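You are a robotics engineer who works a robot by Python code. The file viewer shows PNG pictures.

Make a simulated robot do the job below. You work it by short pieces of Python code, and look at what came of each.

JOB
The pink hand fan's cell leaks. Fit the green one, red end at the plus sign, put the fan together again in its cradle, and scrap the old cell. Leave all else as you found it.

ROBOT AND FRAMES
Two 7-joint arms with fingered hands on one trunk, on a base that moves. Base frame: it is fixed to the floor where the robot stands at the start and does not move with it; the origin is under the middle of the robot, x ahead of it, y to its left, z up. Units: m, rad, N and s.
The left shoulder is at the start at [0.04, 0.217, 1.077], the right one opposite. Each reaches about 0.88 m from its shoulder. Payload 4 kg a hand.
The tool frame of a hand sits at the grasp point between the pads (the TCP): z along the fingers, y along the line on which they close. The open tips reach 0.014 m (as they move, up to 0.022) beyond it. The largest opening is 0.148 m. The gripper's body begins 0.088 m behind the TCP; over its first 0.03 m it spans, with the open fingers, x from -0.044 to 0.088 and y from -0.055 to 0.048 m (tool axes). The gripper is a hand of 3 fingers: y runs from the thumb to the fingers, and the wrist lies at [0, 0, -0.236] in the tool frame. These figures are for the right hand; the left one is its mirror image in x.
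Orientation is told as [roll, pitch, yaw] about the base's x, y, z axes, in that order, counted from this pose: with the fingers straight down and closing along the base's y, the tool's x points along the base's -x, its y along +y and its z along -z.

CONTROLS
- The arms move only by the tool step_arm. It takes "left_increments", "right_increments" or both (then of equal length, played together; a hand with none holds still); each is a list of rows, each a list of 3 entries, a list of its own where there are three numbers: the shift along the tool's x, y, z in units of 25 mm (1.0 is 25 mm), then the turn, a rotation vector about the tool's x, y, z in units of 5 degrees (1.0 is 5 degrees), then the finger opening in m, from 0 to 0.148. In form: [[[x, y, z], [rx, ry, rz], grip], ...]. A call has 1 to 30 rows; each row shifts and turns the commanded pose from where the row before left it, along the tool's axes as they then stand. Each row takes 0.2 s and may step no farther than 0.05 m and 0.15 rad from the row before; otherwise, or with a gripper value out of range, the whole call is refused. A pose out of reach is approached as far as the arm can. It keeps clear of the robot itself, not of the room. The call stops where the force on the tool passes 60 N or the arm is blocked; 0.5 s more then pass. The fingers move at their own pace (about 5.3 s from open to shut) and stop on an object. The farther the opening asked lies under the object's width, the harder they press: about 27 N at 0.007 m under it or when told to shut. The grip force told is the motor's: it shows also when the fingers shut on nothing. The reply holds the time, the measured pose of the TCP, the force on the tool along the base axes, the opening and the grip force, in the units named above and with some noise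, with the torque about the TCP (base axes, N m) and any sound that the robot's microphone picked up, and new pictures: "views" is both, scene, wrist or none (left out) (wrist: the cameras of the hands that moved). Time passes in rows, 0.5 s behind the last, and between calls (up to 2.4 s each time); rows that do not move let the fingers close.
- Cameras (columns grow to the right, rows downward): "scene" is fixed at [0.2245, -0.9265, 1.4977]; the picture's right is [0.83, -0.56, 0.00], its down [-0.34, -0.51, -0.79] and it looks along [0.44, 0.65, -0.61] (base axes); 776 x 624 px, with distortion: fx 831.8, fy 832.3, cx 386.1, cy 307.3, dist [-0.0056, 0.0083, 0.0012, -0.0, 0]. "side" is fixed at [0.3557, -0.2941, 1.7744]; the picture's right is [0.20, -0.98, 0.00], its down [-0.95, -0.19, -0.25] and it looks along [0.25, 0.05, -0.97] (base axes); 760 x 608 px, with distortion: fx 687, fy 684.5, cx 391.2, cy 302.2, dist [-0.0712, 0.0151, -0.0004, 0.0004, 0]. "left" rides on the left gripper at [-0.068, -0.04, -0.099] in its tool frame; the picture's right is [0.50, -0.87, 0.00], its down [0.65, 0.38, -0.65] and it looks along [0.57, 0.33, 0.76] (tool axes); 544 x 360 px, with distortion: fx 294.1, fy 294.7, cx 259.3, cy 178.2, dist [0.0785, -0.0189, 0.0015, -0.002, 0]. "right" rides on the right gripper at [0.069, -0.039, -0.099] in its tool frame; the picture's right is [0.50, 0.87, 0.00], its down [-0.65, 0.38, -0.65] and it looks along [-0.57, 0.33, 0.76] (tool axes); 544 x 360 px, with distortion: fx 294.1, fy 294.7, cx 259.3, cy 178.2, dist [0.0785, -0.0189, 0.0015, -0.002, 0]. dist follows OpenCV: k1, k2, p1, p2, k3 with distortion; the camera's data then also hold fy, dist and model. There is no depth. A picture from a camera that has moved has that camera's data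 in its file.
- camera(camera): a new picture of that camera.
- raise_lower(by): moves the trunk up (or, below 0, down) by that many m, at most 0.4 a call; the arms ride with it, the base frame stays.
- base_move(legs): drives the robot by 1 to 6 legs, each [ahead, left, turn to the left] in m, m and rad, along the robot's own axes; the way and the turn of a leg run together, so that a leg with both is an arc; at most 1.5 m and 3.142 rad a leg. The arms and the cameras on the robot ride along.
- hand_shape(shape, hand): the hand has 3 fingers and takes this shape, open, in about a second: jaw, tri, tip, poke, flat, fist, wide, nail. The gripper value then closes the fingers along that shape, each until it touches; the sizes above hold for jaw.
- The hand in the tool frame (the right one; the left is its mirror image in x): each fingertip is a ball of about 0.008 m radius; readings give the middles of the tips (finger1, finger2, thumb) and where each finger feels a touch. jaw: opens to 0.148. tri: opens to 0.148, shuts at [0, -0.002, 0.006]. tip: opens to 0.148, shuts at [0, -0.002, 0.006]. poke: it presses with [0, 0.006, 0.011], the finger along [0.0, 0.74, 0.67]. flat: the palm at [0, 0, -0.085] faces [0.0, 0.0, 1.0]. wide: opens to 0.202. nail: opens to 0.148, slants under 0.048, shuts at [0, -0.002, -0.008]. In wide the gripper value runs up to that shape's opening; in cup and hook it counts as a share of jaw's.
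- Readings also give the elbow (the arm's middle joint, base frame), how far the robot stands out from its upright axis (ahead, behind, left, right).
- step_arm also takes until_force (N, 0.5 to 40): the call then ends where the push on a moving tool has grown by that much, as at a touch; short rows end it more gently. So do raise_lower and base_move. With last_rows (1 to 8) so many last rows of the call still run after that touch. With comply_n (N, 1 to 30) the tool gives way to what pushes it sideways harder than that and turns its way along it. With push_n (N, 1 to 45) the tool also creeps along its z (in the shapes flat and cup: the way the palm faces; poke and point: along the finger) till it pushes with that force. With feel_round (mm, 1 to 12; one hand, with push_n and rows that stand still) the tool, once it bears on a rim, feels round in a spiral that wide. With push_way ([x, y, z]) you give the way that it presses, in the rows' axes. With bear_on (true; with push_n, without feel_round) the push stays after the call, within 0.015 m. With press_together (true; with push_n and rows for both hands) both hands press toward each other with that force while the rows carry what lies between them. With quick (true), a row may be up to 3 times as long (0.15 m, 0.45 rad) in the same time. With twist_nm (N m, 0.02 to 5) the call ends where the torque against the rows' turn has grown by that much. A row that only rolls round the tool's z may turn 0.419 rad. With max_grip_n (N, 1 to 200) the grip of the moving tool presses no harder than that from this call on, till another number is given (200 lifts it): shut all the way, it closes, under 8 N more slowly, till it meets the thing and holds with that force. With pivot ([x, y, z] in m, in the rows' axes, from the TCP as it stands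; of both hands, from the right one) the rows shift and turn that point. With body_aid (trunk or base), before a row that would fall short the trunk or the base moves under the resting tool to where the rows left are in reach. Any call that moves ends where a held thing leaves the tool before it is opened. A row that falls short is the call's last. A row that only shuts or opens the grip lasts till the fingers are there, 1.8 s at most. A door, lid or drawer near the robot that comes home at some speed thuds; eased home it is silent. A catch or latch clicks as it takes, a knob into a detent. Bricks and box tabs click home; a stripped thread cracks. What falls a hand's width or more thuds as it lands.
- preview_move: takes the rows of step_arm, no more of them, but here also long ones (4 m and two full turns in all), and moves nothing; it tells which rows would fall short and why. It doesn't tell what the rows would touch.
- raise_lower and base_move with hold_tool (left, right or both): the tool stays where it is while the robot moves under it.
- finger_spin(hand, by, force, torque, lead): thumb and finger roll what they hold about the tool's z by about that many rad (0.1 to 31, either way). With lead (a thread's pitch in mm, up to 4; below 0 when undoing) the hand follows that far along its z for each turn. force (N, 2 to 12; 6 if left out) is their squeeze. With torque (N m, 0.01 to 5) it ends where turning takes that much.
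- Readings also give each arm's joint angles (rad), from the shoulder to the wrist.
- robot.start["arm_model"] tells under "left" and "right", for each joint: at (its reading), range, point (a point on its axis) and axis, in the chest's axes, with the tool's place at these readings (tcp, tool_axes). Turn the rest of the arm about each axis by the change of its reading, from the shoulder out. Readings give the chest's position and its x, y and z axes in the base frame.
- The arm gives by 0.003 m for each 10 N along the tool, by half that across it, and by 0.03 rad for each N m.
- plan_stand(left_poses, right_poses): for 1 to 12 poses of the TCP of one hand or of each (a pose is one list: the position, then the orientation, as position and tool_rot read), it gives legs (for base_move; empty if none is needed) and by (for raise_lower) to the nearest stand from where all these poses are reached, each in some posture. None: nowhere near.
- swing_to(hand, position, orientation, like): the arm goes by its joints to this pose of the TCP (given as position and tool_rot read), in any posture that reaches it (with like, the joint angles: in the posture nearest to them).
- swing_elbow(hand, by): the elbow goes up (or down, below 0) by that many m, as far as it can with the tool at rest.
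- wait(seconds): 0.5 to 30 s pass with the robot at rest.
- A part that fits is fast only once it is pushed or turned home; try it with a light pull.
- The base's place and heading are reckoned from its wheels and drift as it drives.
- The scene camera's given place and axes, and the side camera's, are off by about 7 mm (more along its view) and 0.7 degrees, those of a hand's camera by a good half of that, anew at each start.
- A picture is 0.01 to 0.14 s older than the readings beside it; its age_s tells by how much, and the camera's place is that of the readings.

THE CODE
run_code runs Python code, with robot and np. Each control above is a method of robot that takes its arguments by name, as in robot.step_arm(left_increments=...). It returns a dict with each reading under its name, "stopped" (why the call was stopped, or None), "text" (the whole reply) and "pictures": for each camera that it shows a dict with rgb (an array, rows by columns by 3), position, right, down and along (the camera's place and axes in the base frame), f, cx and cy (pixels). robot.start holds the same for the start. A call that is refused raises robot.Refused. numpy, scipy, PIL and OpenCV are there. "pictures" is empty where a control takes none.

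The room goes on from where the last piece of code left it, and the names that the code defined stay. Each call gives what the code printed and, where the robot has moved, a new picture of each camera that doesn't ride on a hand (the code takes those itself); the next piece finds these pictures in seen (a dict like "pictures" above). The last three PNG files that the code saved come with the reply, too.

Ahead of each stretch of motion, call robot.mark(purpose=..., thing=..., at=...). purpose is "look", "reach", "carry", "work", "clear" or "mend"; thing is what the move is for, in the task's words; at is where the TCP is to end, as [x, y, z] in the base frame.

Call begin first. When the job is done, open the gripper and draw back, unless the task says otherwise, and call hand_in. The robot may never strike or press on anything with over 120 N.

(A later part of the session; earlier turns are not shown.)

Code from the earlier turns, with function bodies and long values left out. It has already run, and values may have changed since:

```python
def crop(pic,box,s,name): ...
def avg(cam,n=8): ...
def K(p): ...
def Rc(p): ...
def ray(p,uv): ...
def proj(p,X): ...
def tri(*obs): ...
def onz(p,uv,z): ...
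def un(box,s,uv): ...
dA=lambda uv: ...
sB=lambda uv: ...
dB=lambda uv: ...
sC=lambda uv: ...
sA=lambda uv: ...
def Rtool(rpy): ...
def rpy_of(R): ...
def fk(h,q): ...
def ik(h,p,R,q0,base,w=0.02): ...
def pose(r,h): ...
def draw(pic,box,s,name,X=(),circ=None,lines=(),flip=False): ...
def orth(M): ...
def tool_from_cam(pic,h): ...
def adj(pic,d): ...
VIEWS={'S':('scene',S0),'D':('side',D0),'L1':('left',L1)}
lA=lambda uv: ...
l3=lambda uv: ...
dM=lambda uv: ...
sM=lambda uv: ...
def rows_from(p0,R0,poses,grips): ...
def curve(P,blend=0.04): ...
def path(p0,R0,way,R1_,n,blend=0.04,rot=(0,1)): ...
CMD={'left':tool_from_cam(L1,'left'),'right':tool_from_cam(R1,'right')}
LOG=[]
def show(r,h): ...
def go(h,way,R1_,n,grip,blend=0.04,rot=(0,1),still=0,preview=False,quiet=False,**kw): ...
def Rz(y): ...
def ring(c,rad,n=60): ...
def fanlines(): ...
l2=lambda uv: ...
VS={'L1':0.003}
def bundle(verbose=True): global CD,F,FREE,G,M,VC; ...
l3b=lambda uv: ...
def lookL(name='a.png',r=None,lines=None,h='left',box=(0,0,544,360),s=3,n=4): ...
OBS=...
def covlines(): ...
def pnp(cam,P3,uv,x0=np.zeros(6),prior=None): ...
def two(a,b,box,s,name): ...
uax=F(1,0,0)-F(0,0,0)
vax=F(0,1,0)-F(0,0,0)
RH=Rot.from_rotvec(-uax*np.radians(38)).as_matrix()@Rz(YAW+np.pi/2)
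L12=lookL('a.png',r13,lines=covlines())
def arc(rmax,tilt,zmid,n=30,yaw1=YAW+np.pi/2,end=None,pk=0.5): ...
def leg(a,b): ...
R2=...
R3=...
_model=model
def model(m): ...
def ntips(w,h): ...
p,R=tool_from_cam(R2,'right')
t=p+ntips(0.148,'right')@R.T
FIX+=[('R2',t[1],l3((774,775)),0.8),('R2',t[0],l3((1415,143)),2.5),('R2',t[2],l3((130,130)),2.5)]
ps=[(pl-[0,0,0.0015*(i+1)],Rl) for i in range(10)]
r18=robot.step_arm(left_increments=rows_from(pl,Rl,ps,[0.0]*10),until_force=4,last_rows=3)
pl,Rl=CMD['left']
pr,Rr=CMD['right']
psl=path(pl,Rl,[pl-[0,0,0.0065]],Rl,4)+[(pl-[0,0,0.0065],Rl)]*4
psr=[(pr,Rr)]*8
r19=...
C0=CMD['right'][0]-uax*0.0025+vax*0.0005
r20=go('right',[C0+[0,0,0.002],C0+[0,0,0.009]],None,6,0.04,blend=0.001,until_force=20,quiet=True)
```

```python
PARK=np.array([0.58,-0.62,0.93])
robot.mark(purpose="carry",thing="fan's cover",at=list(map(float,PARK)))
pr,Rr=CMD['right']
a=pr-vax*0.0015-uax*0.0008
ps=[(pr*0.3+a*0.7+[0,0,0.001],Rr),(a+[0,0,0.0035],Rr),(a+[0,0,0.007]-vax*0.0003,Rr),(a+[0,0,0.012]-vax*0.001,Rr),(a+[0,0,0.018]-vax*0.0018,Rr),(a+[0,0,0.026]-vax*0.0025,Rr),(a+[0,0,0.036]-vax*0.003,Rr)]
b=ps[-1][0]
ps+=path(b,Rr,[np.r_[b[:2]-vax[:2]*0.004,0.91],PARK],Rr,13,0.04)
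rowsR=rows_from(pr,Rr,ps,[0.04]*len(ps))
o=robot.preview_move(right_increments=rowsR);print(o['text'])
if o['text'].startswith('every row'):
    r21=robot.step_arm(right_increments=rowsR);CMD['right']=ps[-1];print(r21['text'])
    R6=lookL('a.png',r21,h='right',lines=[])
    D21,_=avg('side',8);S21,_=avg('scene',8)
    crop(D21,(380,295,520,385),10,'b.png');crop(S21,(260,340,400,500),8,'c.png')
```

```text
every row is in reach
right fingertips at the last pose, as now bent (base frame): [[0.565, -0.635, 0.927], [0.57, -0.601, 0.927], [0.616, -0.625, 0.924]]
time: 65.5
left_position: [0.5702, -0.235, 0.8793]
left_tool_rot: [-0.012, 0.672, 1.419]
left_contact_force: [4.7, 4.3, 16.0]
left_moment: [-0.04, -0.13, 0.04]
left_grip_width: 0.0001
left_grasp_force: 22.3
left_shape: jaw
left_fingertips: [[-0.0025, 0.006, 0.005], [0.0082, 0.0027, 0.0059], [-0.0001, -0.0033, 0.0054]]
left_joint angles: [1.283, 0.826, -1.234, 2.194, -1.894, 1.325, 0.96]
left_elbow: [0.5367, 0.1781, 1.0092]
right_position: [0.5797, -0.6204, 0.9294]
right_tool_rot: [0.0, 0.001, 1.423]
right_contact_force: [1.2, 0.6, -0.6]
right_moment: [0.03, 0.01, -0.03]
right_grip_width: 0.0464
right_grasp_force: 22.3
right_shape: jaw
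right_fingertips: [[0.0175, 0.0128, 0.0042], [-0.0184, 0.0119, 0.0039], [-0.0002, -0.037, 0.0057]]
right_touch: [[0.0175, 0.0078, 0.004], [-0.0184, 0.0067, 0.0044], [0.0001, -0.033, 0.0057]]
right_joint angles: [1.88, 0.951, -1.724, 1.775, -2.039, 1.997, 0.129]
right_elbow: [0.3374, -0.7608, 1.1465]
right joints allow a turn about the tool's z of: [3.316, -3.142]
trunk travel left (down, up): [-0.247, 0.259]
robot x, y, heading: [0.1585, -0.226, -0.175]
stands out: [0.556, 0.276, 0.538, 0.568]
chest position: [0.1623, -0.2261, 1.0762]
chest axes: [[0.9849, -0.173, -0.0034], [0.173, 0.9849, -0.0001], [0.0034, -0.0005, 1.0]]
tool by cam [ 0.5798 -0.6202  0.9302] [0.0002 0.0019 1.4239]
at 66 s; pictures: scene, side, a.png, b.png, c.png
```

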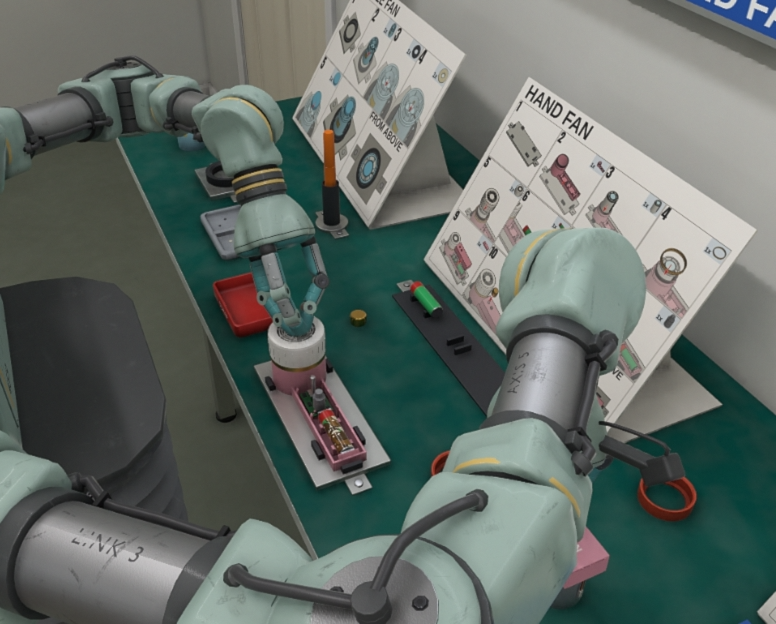

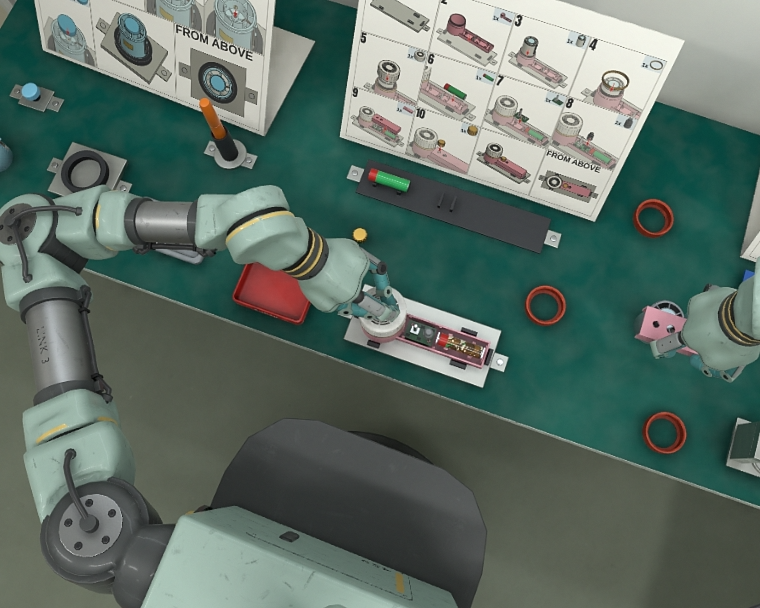

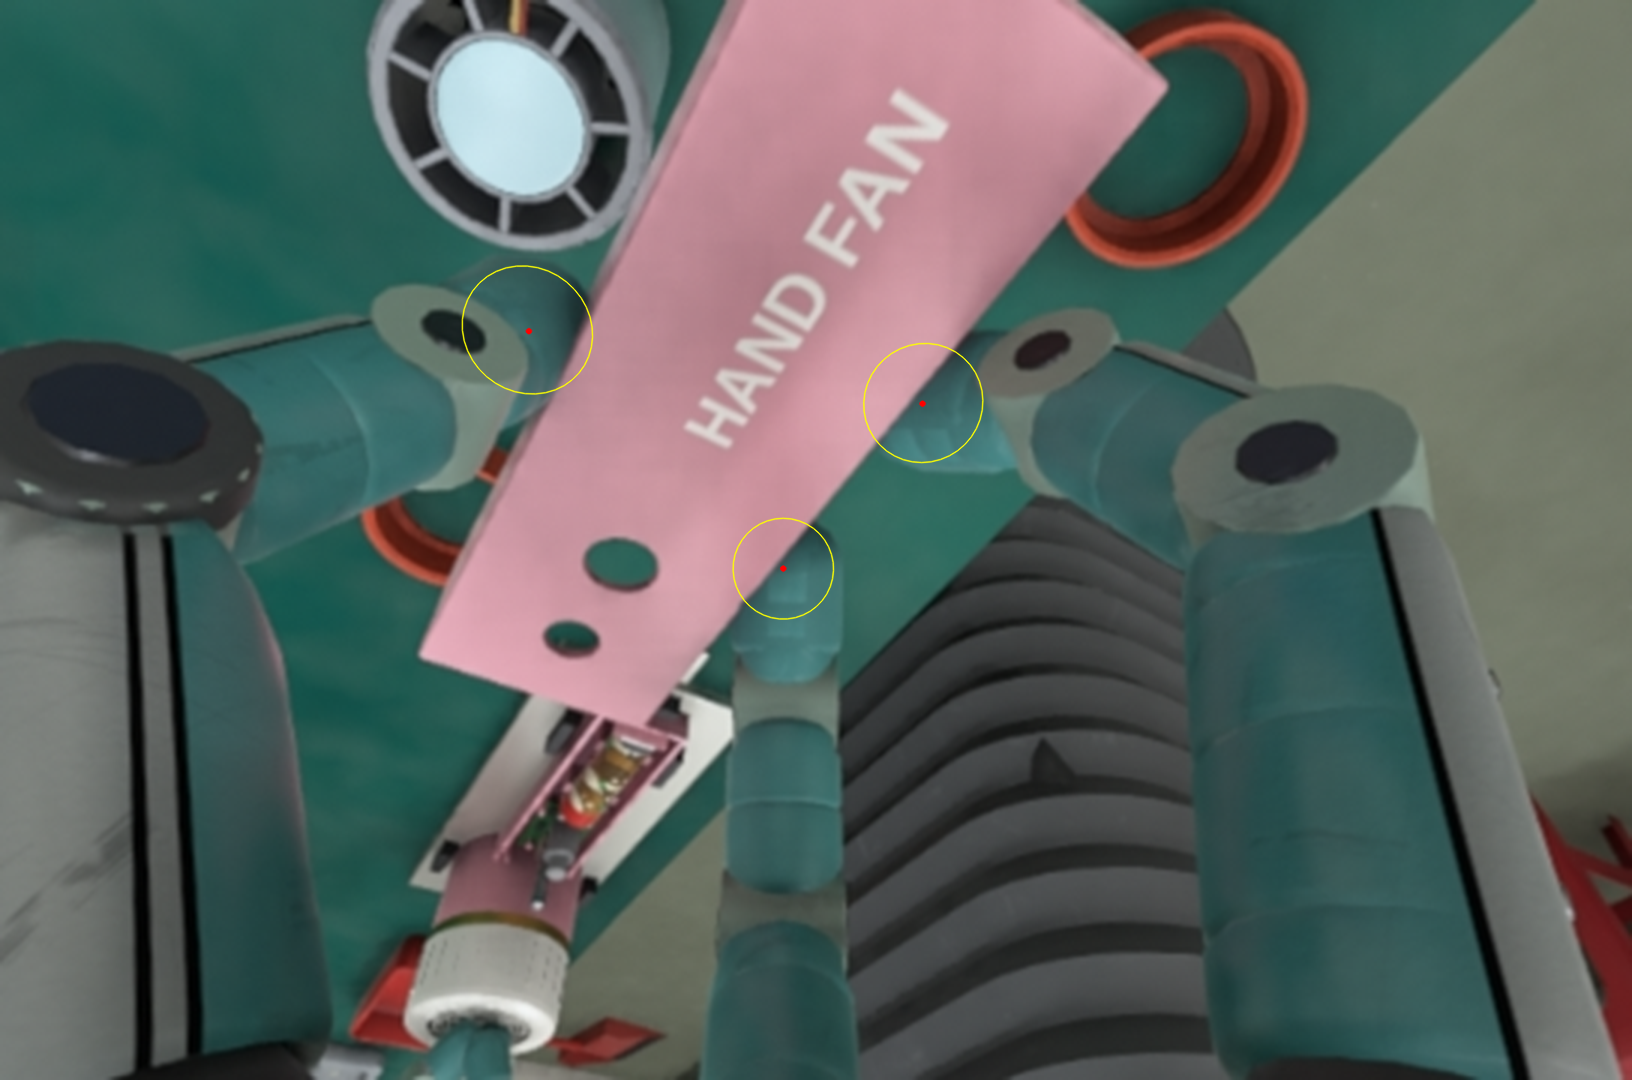

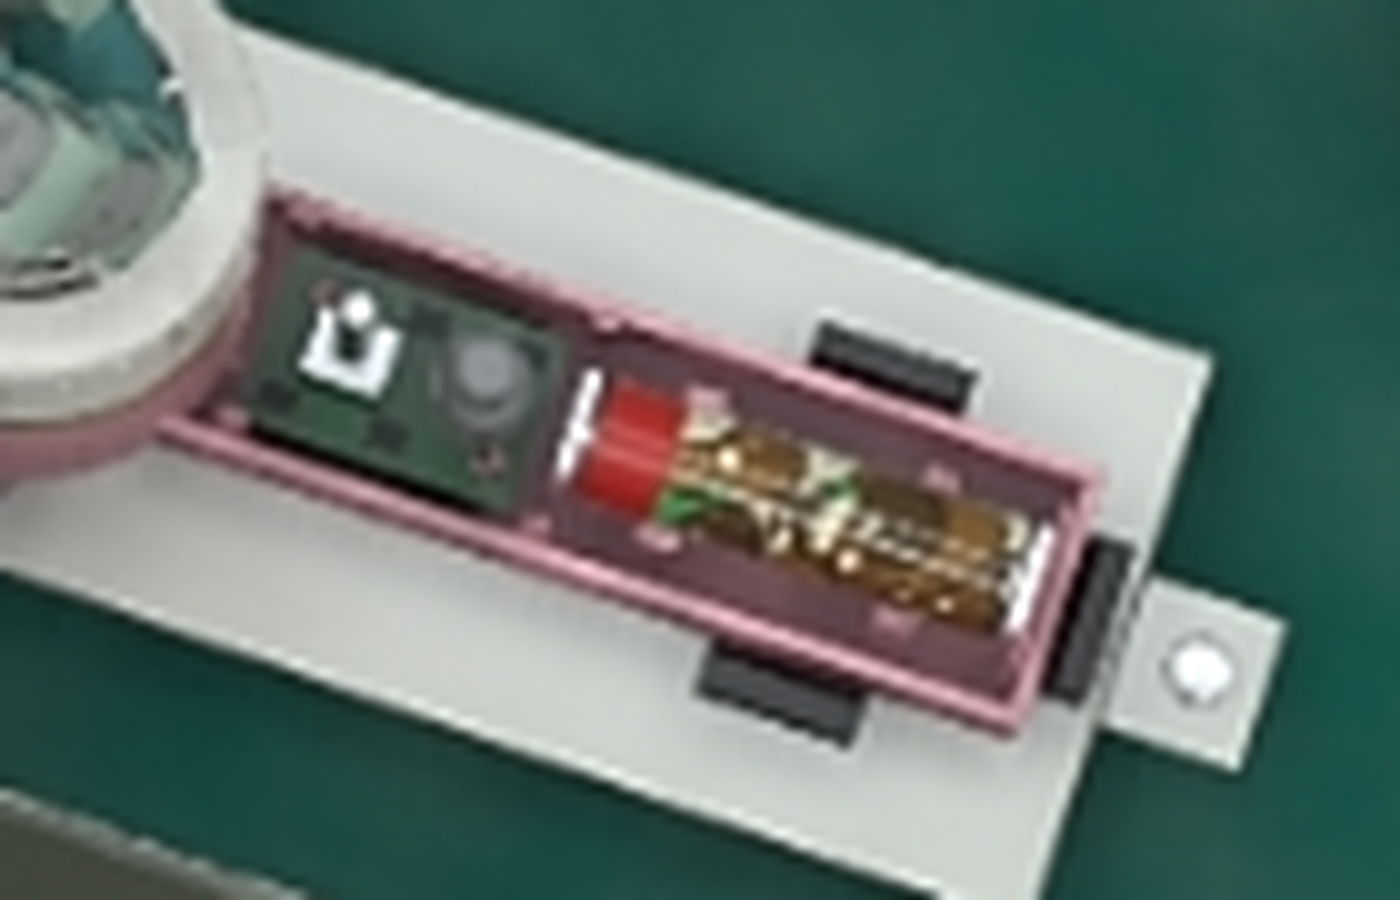

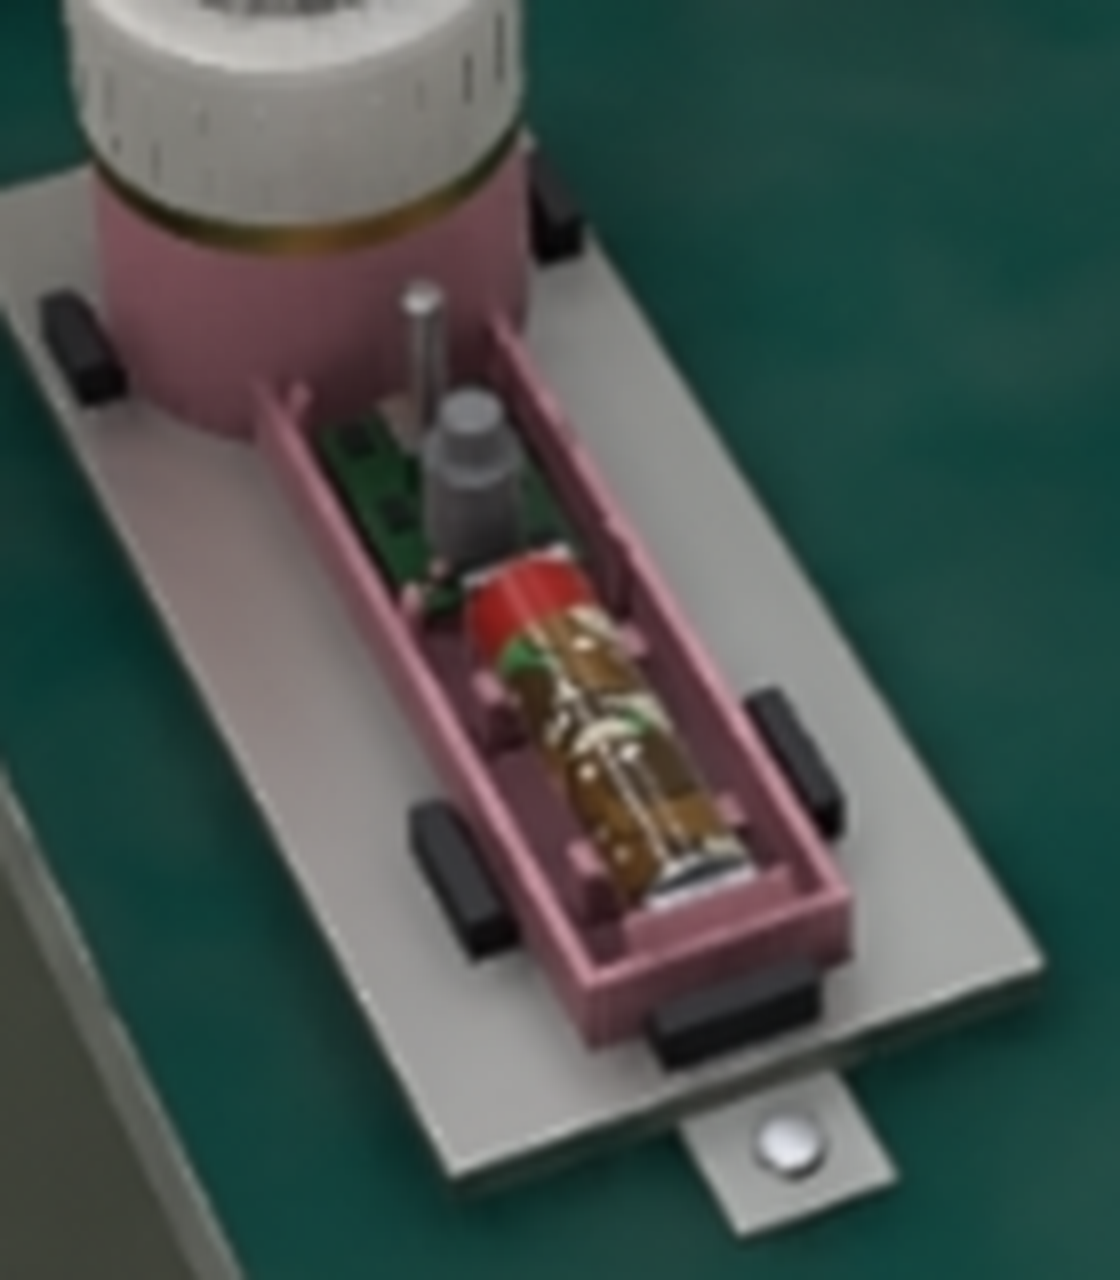

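```python
Dc,Sc=adj(D21,CD['side']),adj(S21,CD['scene'])
def toF(X):
    d=np.array(X)-F(0,0,0);c,s=np.cos(M['yaw']),np.sin(M['yaw']);return np.array([c*d[0]+s*d[1],-s*d[0]+c*d[1],d[2]])
d10=lambda uv:un((380,295),10,uv);s8=lambda uv:un((260,340),8,uv)
for k,(d,s) in {'shaft':((360,308),(421,295)),'button':((488,368),(469,408)),'wall_near':((1017,735),(588,989)),'wall_far':((1104,474),(852,890)),'sad_n1':((659,541),(487,689)),'sad_n2':((897,622),(585,856)),'sad_f1':((706,397),(630,640)),'sad_f2':((941,476),(730,808)),
 'con+n':((566,478),(464,581)),'con+f':((594,370),(570,546)),'con-n':((1014,633),(648,907)),'con-f':((1046,527),(752,873)),'spot1':((730,461),(584,641)),'spot2':((848,560),(591,771)),'plate':((1212,357),(1046,965)),'pegn':((232,414),(296,390)),'pegn2':((537,525),(411,597)),'pegf2':((606,322),(614,527))}.items():
    X,e=tri((Dc,d10(d)),(Sc,s8(s)));print(k,toF(X),e[0])
def cyl(c,ax,L,rad,Ls=None):
    ax=ax/np.linalg.norm(ax);a=np.cross(ax,[0,0,1]);a/=np.linalg.norm(a);b=np.cross(a,ax)
    return [np.array([c+ax*l+rad*(a*np.cos(t)+b*np.sin(t)) for t in np.linspace(0,6.283,40)]) for l in (Ls or (-L/2,L/2-0.011,L/2))]
ln=cyl(F(0.001,-0.068,0.8),vax,0.063,0.009)
draw(Dc,(380,295,520,385),10,'a.png',lines=ln);draw(Sc,(260,340,400,500),8,'b.png',lines=ln)
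# green cell
for k,(d,s) in {'neg_end_top':((409,213),(336,254)),'band_top':((218,152),(228,130))}.items():
    X,e=tri((Dc,dM(d)),(Sc,sM(s)));print(k,X,e)
```

```text
shaft [-0.0001 -0.0009  0.8299] 0.2
button [-0.0009 -0.0205  0.8246] 0.0
wall_near [-0.0204 -0.1085  0.8002] 0.8
wall_far [ 0.0192 -0.1085  0.8017] 0.5
sad_n1 [-0.0116 -0.0514  0.8007] 0.1
sad_n2 [-0.0114 -0.0872  0.8015] 0.3
sad_f1 [ 0.0106 -0.051   0.8007] 0.1
sad_f2 [ 0.0109 -0.0865  0.8005] 0.0
con+n [-0.0086 -0.0359  0.8069] 0.1
con+f [ 0.0081 -0.0346  0.8057] 0.3
con-n [-0.0084 -0.1031  0.8059] 0.1
con-f [ 0.0076 -0.1027  0.805 ] 0.3
spot1 [ 0.0011 -0.0571  0.8102] 0.3
spot2 [-0.0063 -0.0775  0.8068] 0.2
plate [ 0.0443 -0.1192  0.7856] 0.1
pegn [-0.016   0.0122  0.8059] 0.3
pegn2 [-0.0162 -0.0342  0.8053] 0.1
pegf2 [ 0.0152 -0.034   0.8059] 0.2
neg_end_top [ 0.778  -0.2277  0.8048] [np.float64(0.2), np.float64(0.2)]
band_top [ 0.785  -0.1769  0.8049] [np.float64(0.0), np.float64(0.0)]
at 66 s; pictures: a.png, b.png
```

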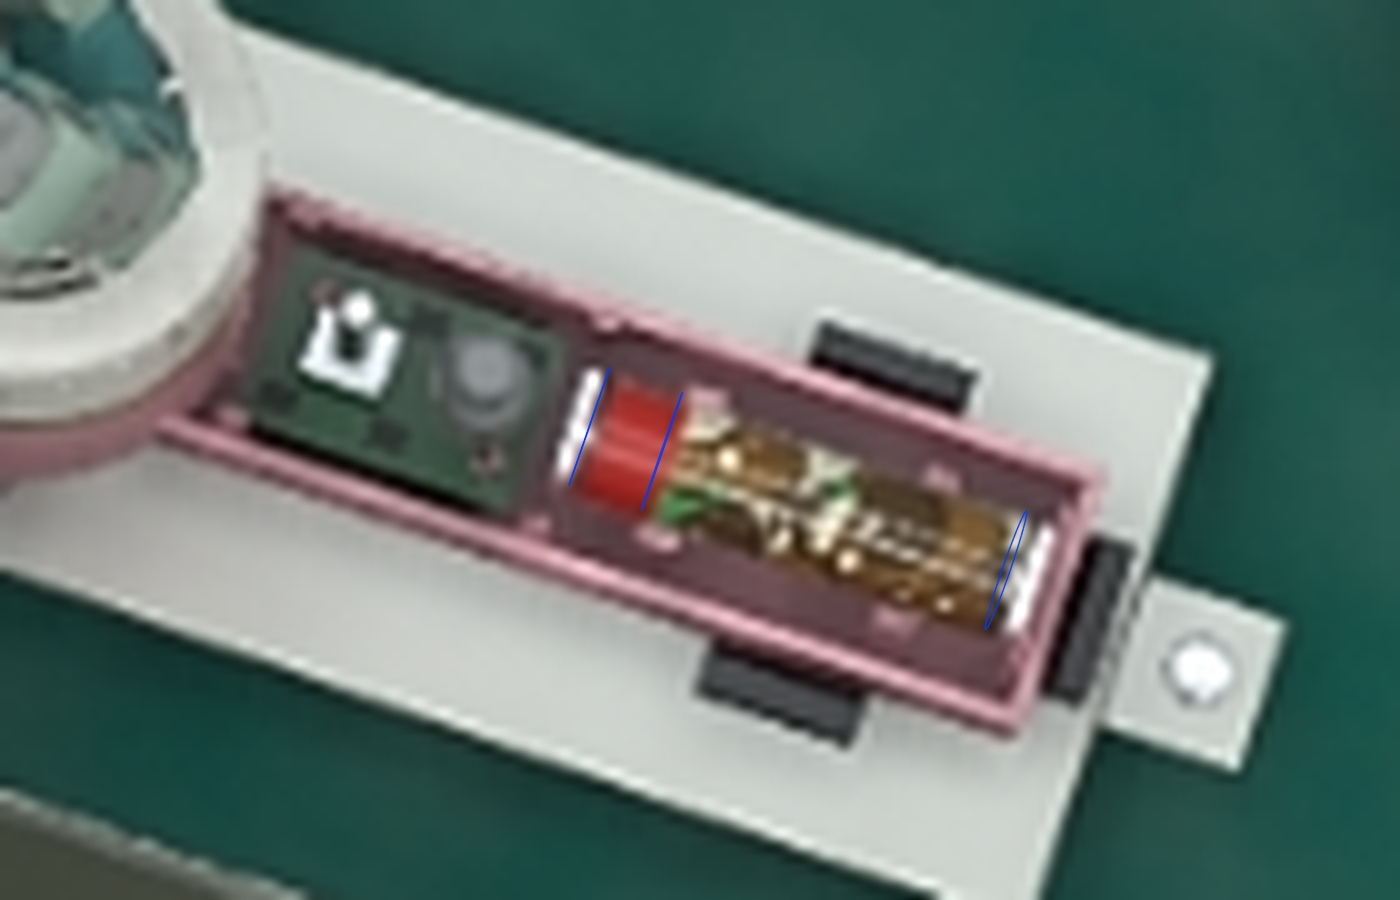

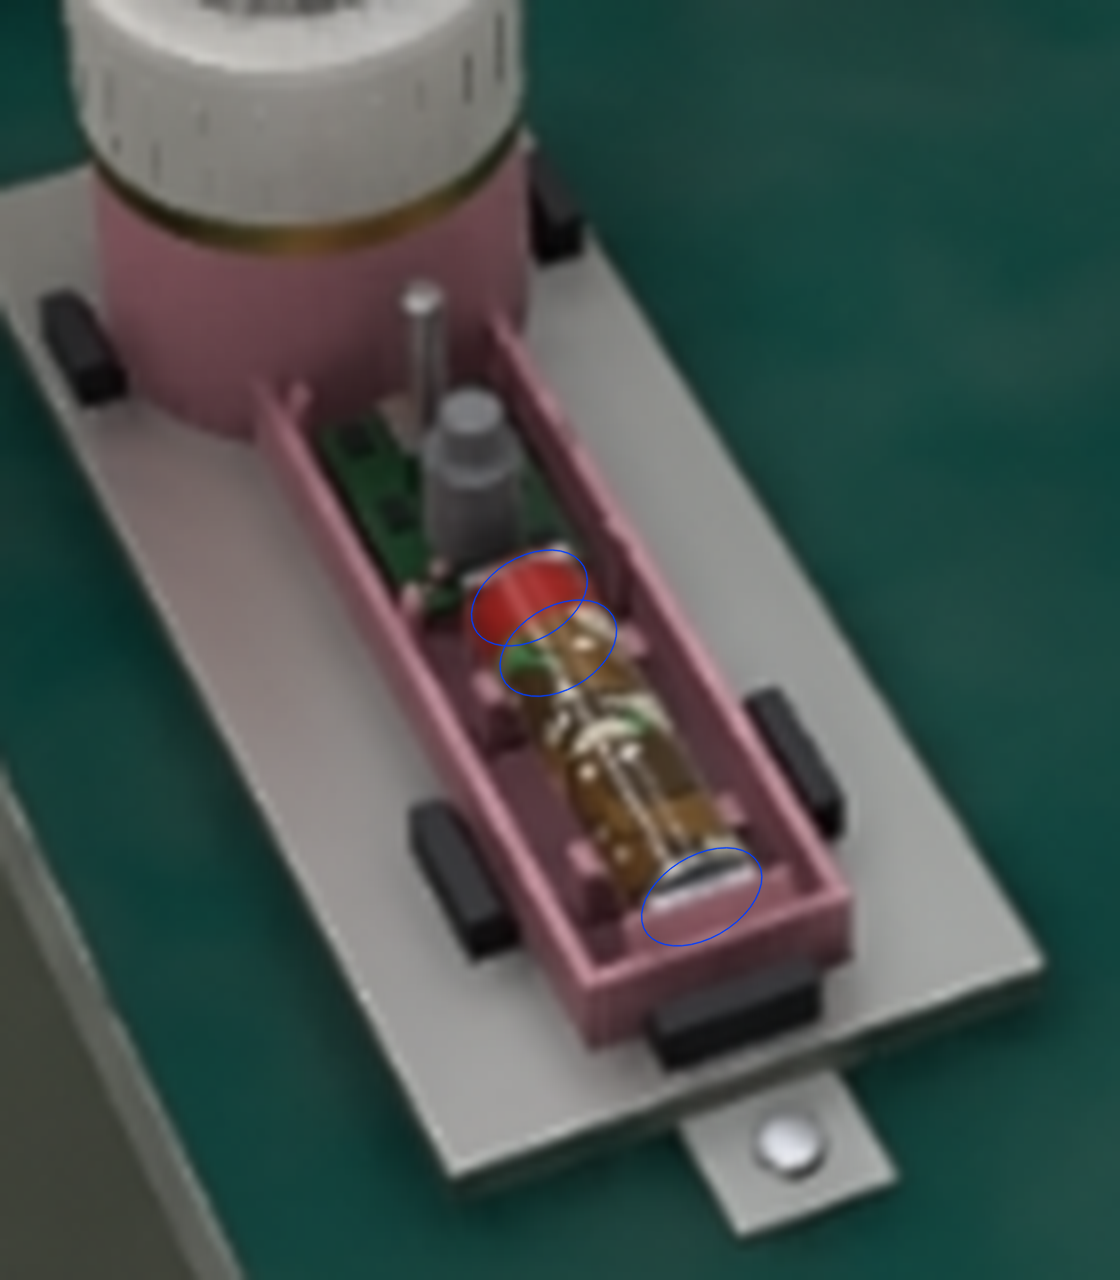

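```python
CS=np.array([0.662,-0.345])
robot.mark(purpose="carry",thing="fan's cover",at=[0.662,-0.345,0.796])
o=go('right',[np.array([0.655,-0.37,0.87]),np.r_[CS,0.84],np.r_[CS,0.806]],None,12,0.04,preview=True)
if o['text'].startswith('every row'):
    r22=go('right',[np.array([0.655,-0.37,0.87]),np.r_[CS,0.84],np.r_[CS,0.806]],None,12,0.04,quiet=True)
    if not r22['stopped']:
        r23=go('right',[np.r_[CS,0.791]],None,7,0.04,until_force=2.5)
        R7=lookL('a.png',r23,h='right',lines=[])
```

```text
every row is in reach
right fingertips at the last pose, as now bent (base frame): [[0.647, -0.359, 0.802], [0.653, -0.325, 0.802], [0.699, -0.35, 0.8]]
time: 70.8
right_position: [0.6628, -0.3452, 0.7955]
right_tool_rot: [0.0, 0.001, 1.424]
right_contact_force: [-0.2, -0.6, 0.7]
right_moment: [0.04, 0.03, 0.02]
right_grip_width: 0.0469
right_grasp_force: 21.8
right_shape: jaw
right_fingertips: [[0.0171, 0.0122, 0.0039], [-0.0174, 0.0119, 0.0027], [-0.0002, -0.037, 0.0057]]
right_touch: [[0.0163, 0.007, 0.0039], [-0.0165, 0.0073, 0.0054], [0.0007, -0.0329, 0.0057]]
right_joint angles: [1.536, 0.269, -1.655, 1.531, -2.155, 1.777, 0.686]
right_elbow: [0.5066, -0.5773, 1.0616]
right joints allow a turn about the tool's z of: [2.618, -3.665]
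robot x, y, heading: [0.1584, -0.226, -0.175]
chest position: [0.1648, -0.2269, 1.0753]
stopped in row 7 (right hand): the force on the tool changed by as much as was asked; the commanded pose now lies on the row's line, as far along as the tool got
stopped: stopped in row 7 (right hand): the force on the tool changed by as much as was asked; the commanded pose now lies on the row's line, as far along as the tool got | cmd [ 0.6628 -0.3452  0.7955] [0.    0.001 1.424]
tool by cam [ 0.6624 -0.3447  0.7958] [-0.0002  0.0021  1.4269]
at 71 s; pictures: scene, side, a.png
```

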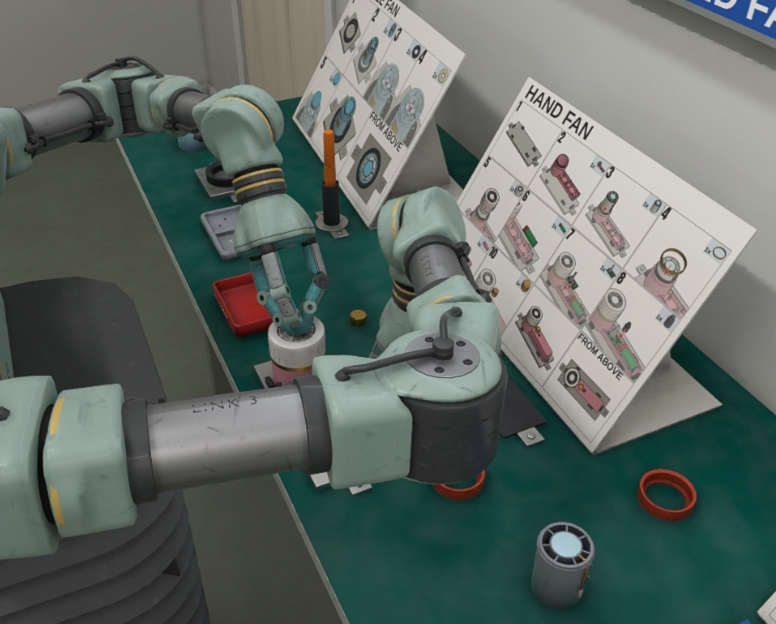

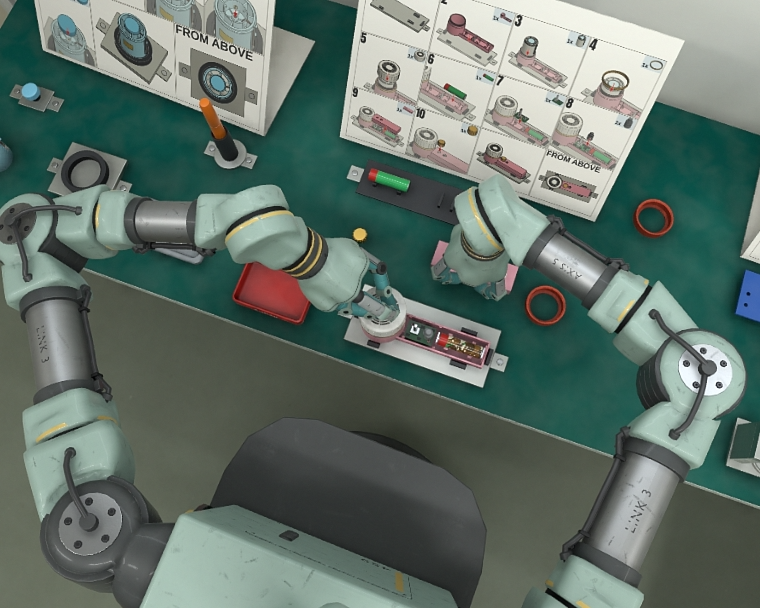

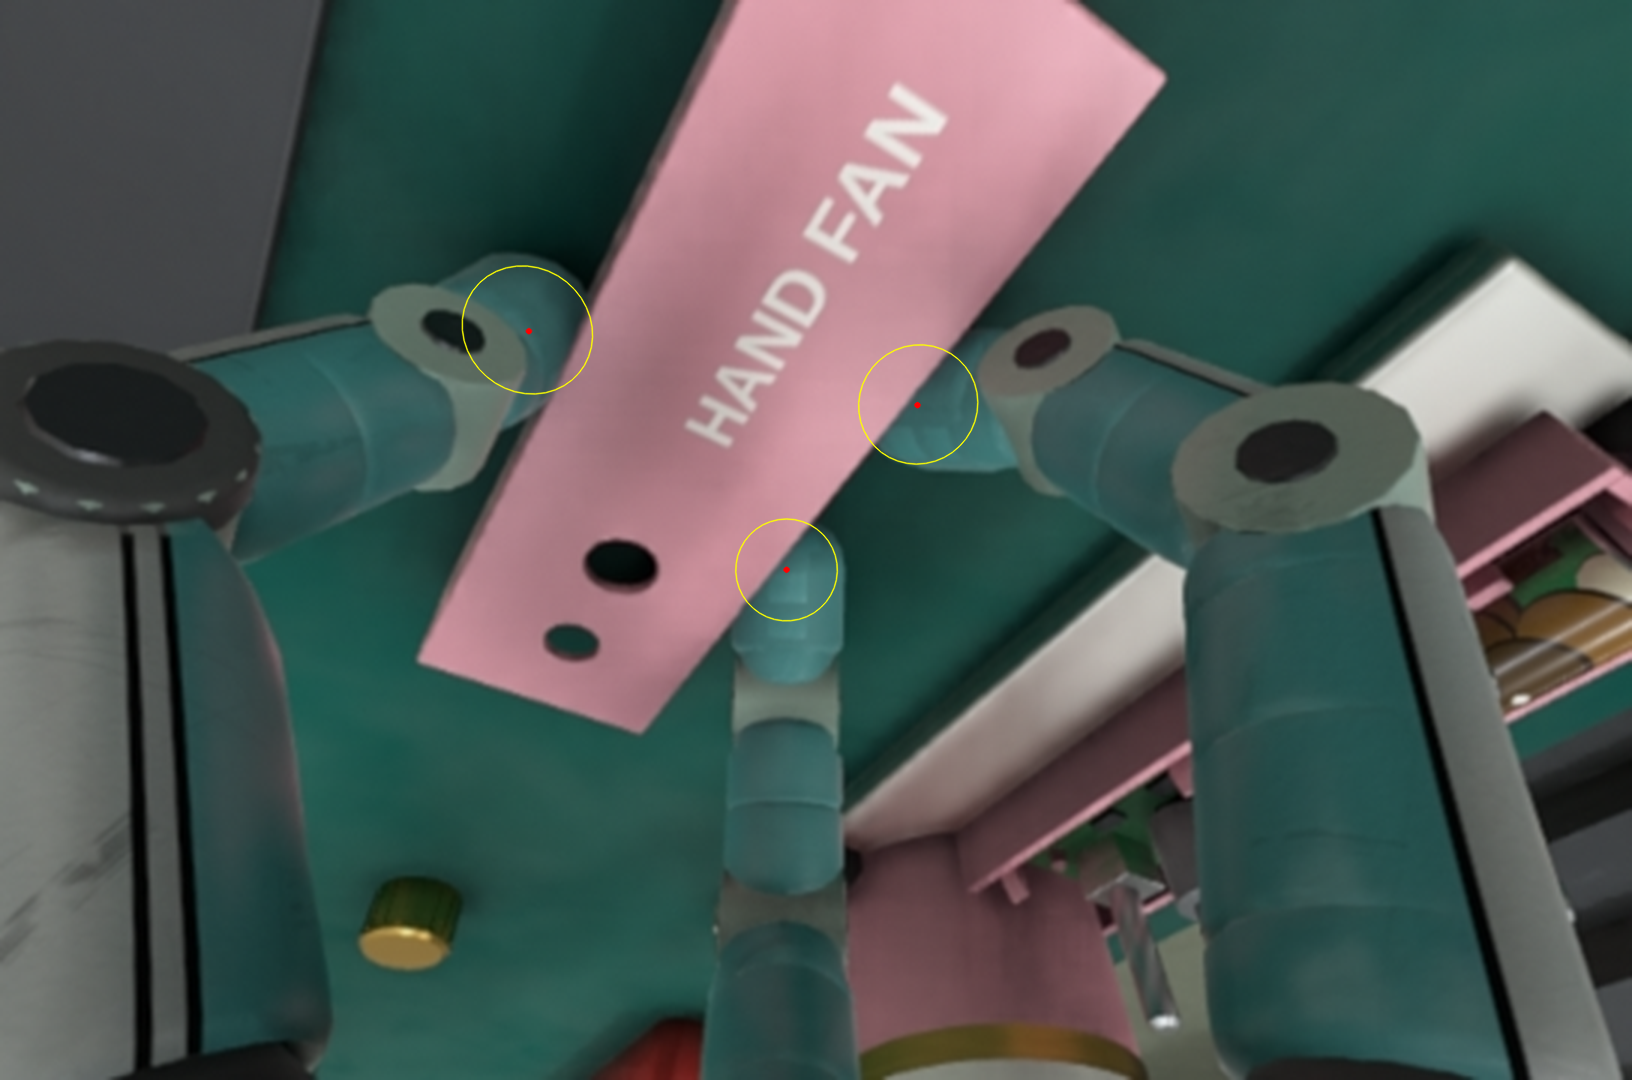

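```python
YAW=M['yaw'];RC=Rz(YAW+np.pi/2)
uax=F(1,0,0)-F(0,0,0);vax=F(0,1,0)-F(0,0,0)
CMD['right']=(np.r_[CS,0.7955],CMD['right'][1])
pr,Rr=CMD['right']
robot.mark(purpose="clear",thing="fan's cover",at=[0.662,-0.345,0.84])
go('right',[],None,0,0.068,still=1,quiet=True)
OC=F(-0.0072,-0.069,0.814)
robot.mark(purpose="reach",thing="old cell",at=list(map(float,OC)))
ps=path(pr,Rr,[np.r_[CS+uax[:2]*0.002,0.86],np.r_[OC[:2],0.86],np.r_[OC[:2],0.828]],RC,13,0.03)
gs=[0.068 if (i<6 and p[2]<0.822) else 0.038 for i,(p,_) in enumerate(ps)]
r24=robot.step_arm(right_increments=rows_from(pr,Rr,ps,gs));CMD['right']=ps[-1];print(r24['text'],ps[-1][0])
def shell(du=-0.0005,dv=-0.0008):
    return [np.array([F(du+a*0.0198,dv+v,0.801) for a,v in[(1,0.02),(1,-0.04),(1,-0.1077),(-1,-0.1077),(-1,-0.04),(-1,0.02)]])]+cyl(F(du,dv-0.0682,0.801),vax,0.064,0.009)
R8=lookL('a.png',r24,h='right',lines=shell())
```

```text
time: 75.1
left_position: [0.5706, -0.2349, 0.8796]
left_tool_rot: [-0.013, 0.676, 1.419]
left_contact_force: [0.0, 1.5, 1.6]
left_moment: [0.02, -0.02, -0.03]
left_grip_width: 0.0001
left_grasp_force: 21.9
left_shape: jaw
left_fingertips: [[-0.0021, 0.0062, 0.0054], [0.0082, 0.0027, 0.0059], [-0.0001, -0.0033, 0.0054]]
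left_joint angles: [1.281, 0.826, -1.232, 2.194, -1.892, 1.323, 0.96]
left_elbow: [0.537, 0.1784, 1.0086]
right_position: [0.5431, -0.3452, 0.8275]
right_tool_rot: [0.002, 0.002, 1.423]
right_contact_force: [0.6, 0.5, 0.8]
right_moment: [-0.01, 0.01, -0.02]
right_grip_width: 0.0372
right_grasp_force: 0.1
right_shape: jaw
right_fingertips: [[0.0229, 0.0129, 0.0059], [-0.0229, 0.0135, 0.0058], [0.0004, -0.0272, 0.0069]]
right_joint angles: [1.571, 0.394, -1.607, 2.051, -2.183, 1.866, 1.037]
right_elbow: [0.4843, -0.6202, 1.0771]
right joints allow a turn about the tool's z of: [2.443, -4.189]
trunk travel left (down, up): [-0.247, 0.259]
robot x, y, heading: [0.1585, -0.226, -0.175]
stands out: [0.469, 0.276, 0.539, 0.386]
chest position: [0.1648, -0.2271, 1.0754]
chest axes: [[0.9849, -0.1731, -0.0042], [0.1731, 0.9849, -0.0008], [0.0043, 0.0, 1.0]] [ 0.5434 -0.3457  0.828 ]
tool by cam [ 0.5449 -0.3451  0.8278] [0.0018 0.0027 1.4236]
at 75 s; pictures: scene, side, a.png
```

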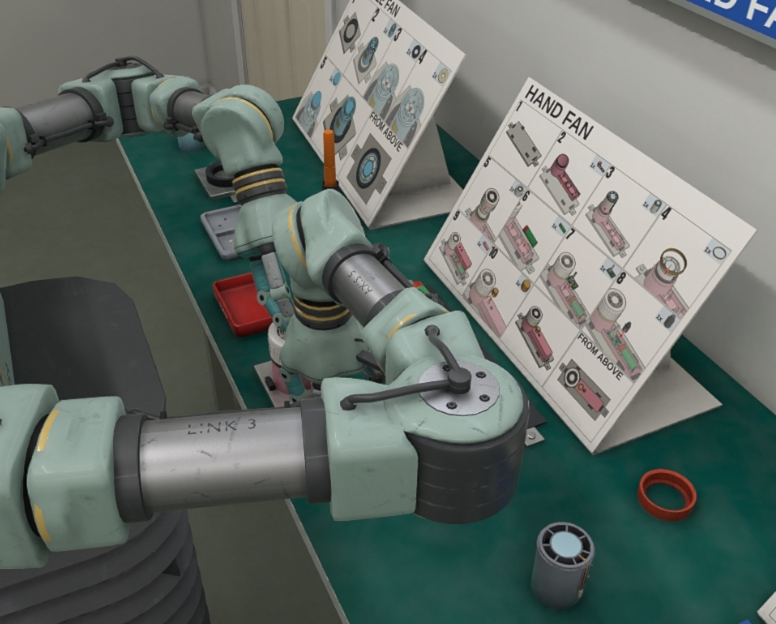

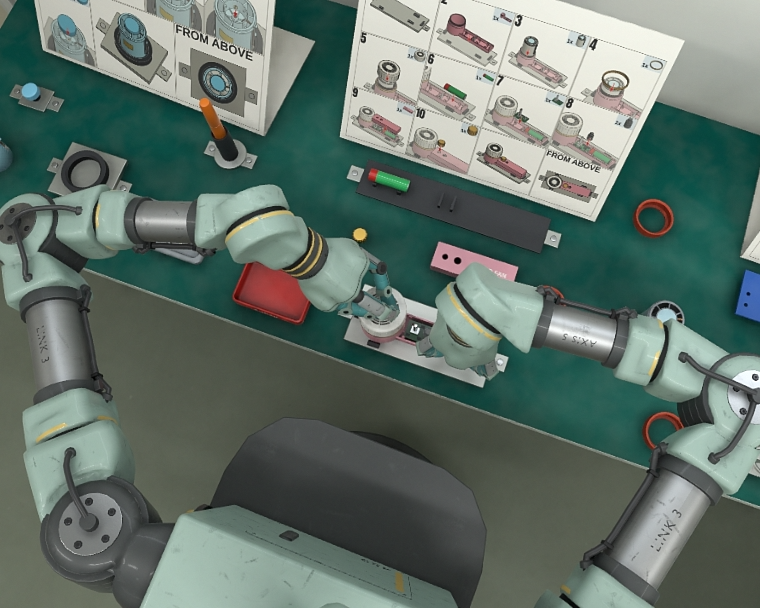

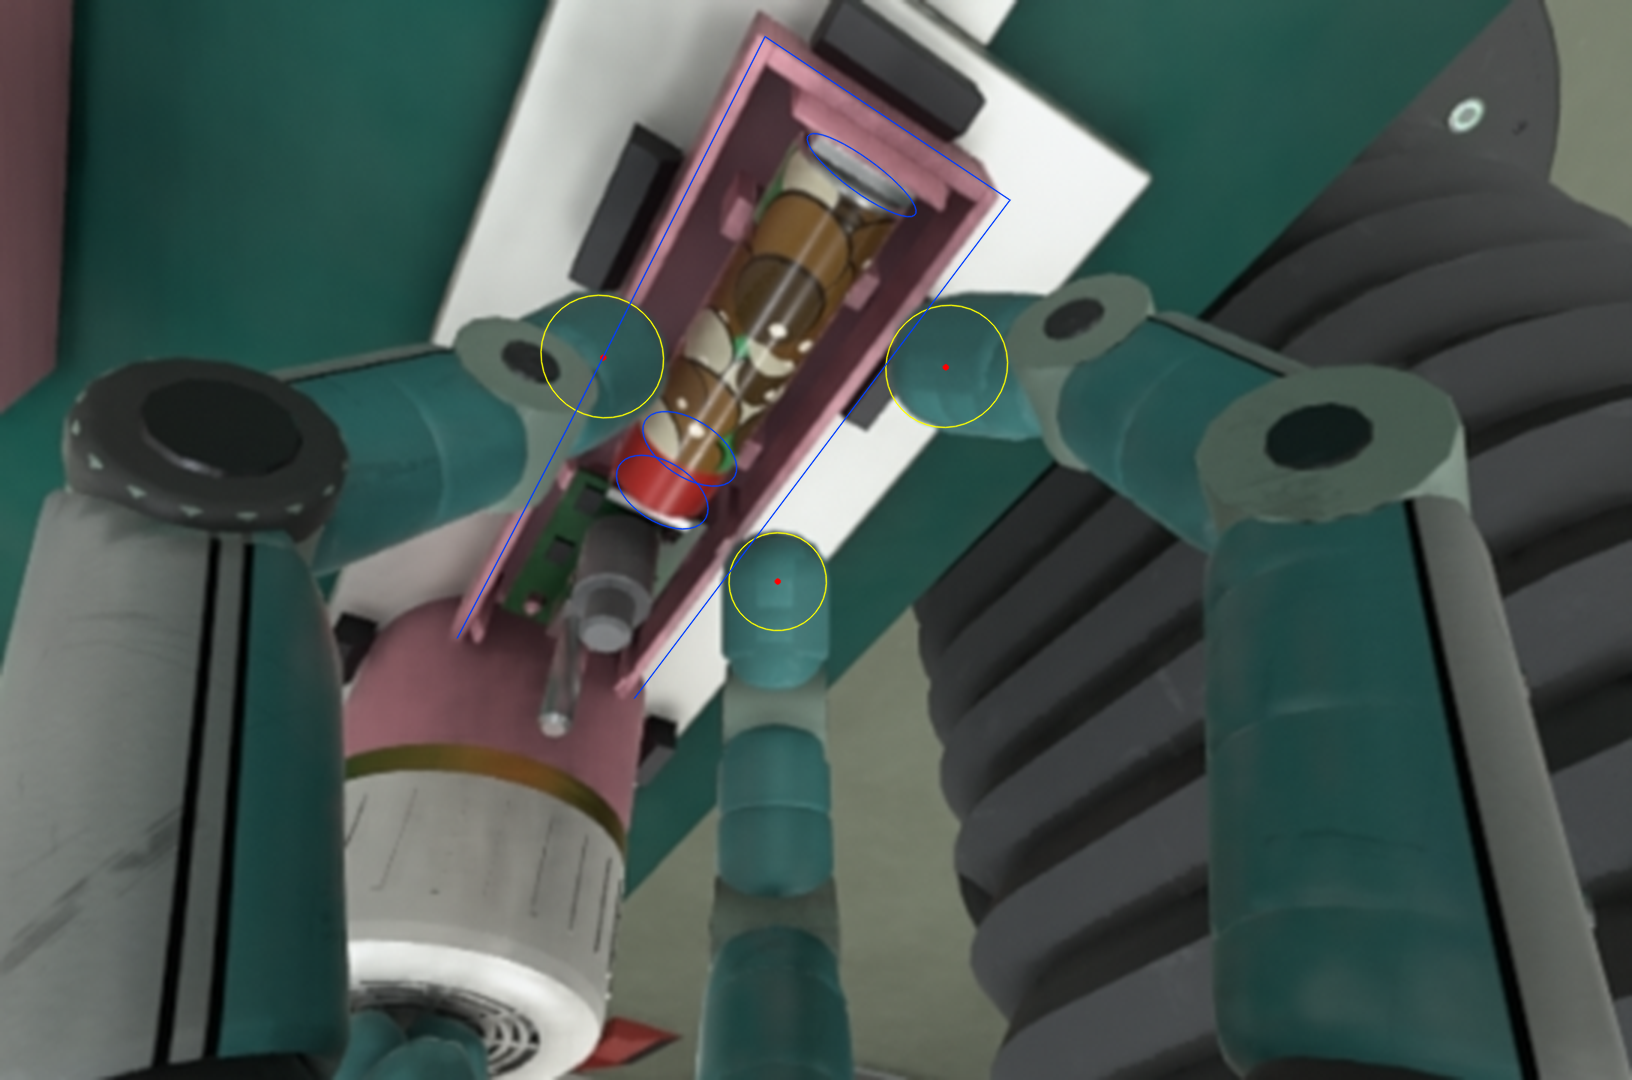

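```python
def cmdpos(h,r,g):
    o=robot.preview_move(**{h+'_increments':[[[0,0,0],[0,0,0],g]]})
    t=np.array(o[h+' fingertips at the last pose, as now bent (base frame)']);R=pose(r,h)[1]
    return (t-np.array(r[h+'_fingertips'])@R.T).mean(0)
print(cmdpos('left',r24,0.0),CMD['left'][0],cmdpos('right',r24,0.038))
for rr in (r21,r22,r23,LOG[-1],r24):print(rr['time'],rr['left_position'],rr['left_contact_force'],rr['left_fingertips'][0])
cam=adj(R8,CD['right'])
for k,uv,z in [('far_end',(763,38),0.801),('near_end',(998,196),0.801),('plate',(1152,178),M['zp']),('button',(604,632),0.8245),('shaft',(553,726),0.83)]:print(k,toF(onz(cam,l3(uv),z)))
```

```text
[ 0.5695 -0.2353  0.8791] [ 0.5667 -0.2348  0.8718] [ 0.5434 -0.3448  0.8282]
65.5 [0.5702, -0.235, 0.8793] [4.7, 4.3, 16.0] [-0.0025, 0.006, 0.005]
69.0 [0.5702, -0.2349, 0.8792] [3.2, 0.5, 15.4] [-0.0011, 0.0057, 0.0045]
70.8 [0.5706, -0.2349, 0.8796] [-0.6, 1.1, 1.7] [-0.0021, 0.0062, 0.0054]
72.2 [0.5706, -0.2348, 0.8796] [0.2, 0.1, 1.9] [-0.0021, 0.0062, 0.0054]
75.1 [0.5706, -0.2349, 0.8796] [0.0, 1.5, 1.6] [-0.0021, 0.0062, 0.0054]
far_end [ 0.0194 -0.1082  0.801 ]
near_end [-0.0186 -0.1081  0.801 ]
plate [-0.0435 -0.1189  0.7856]
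button [ 0.001  -0.0226  0.8245]
shaft [ 0.0008 -0.0018  0.83  ]
at 75 s; pictures: scene, side
```

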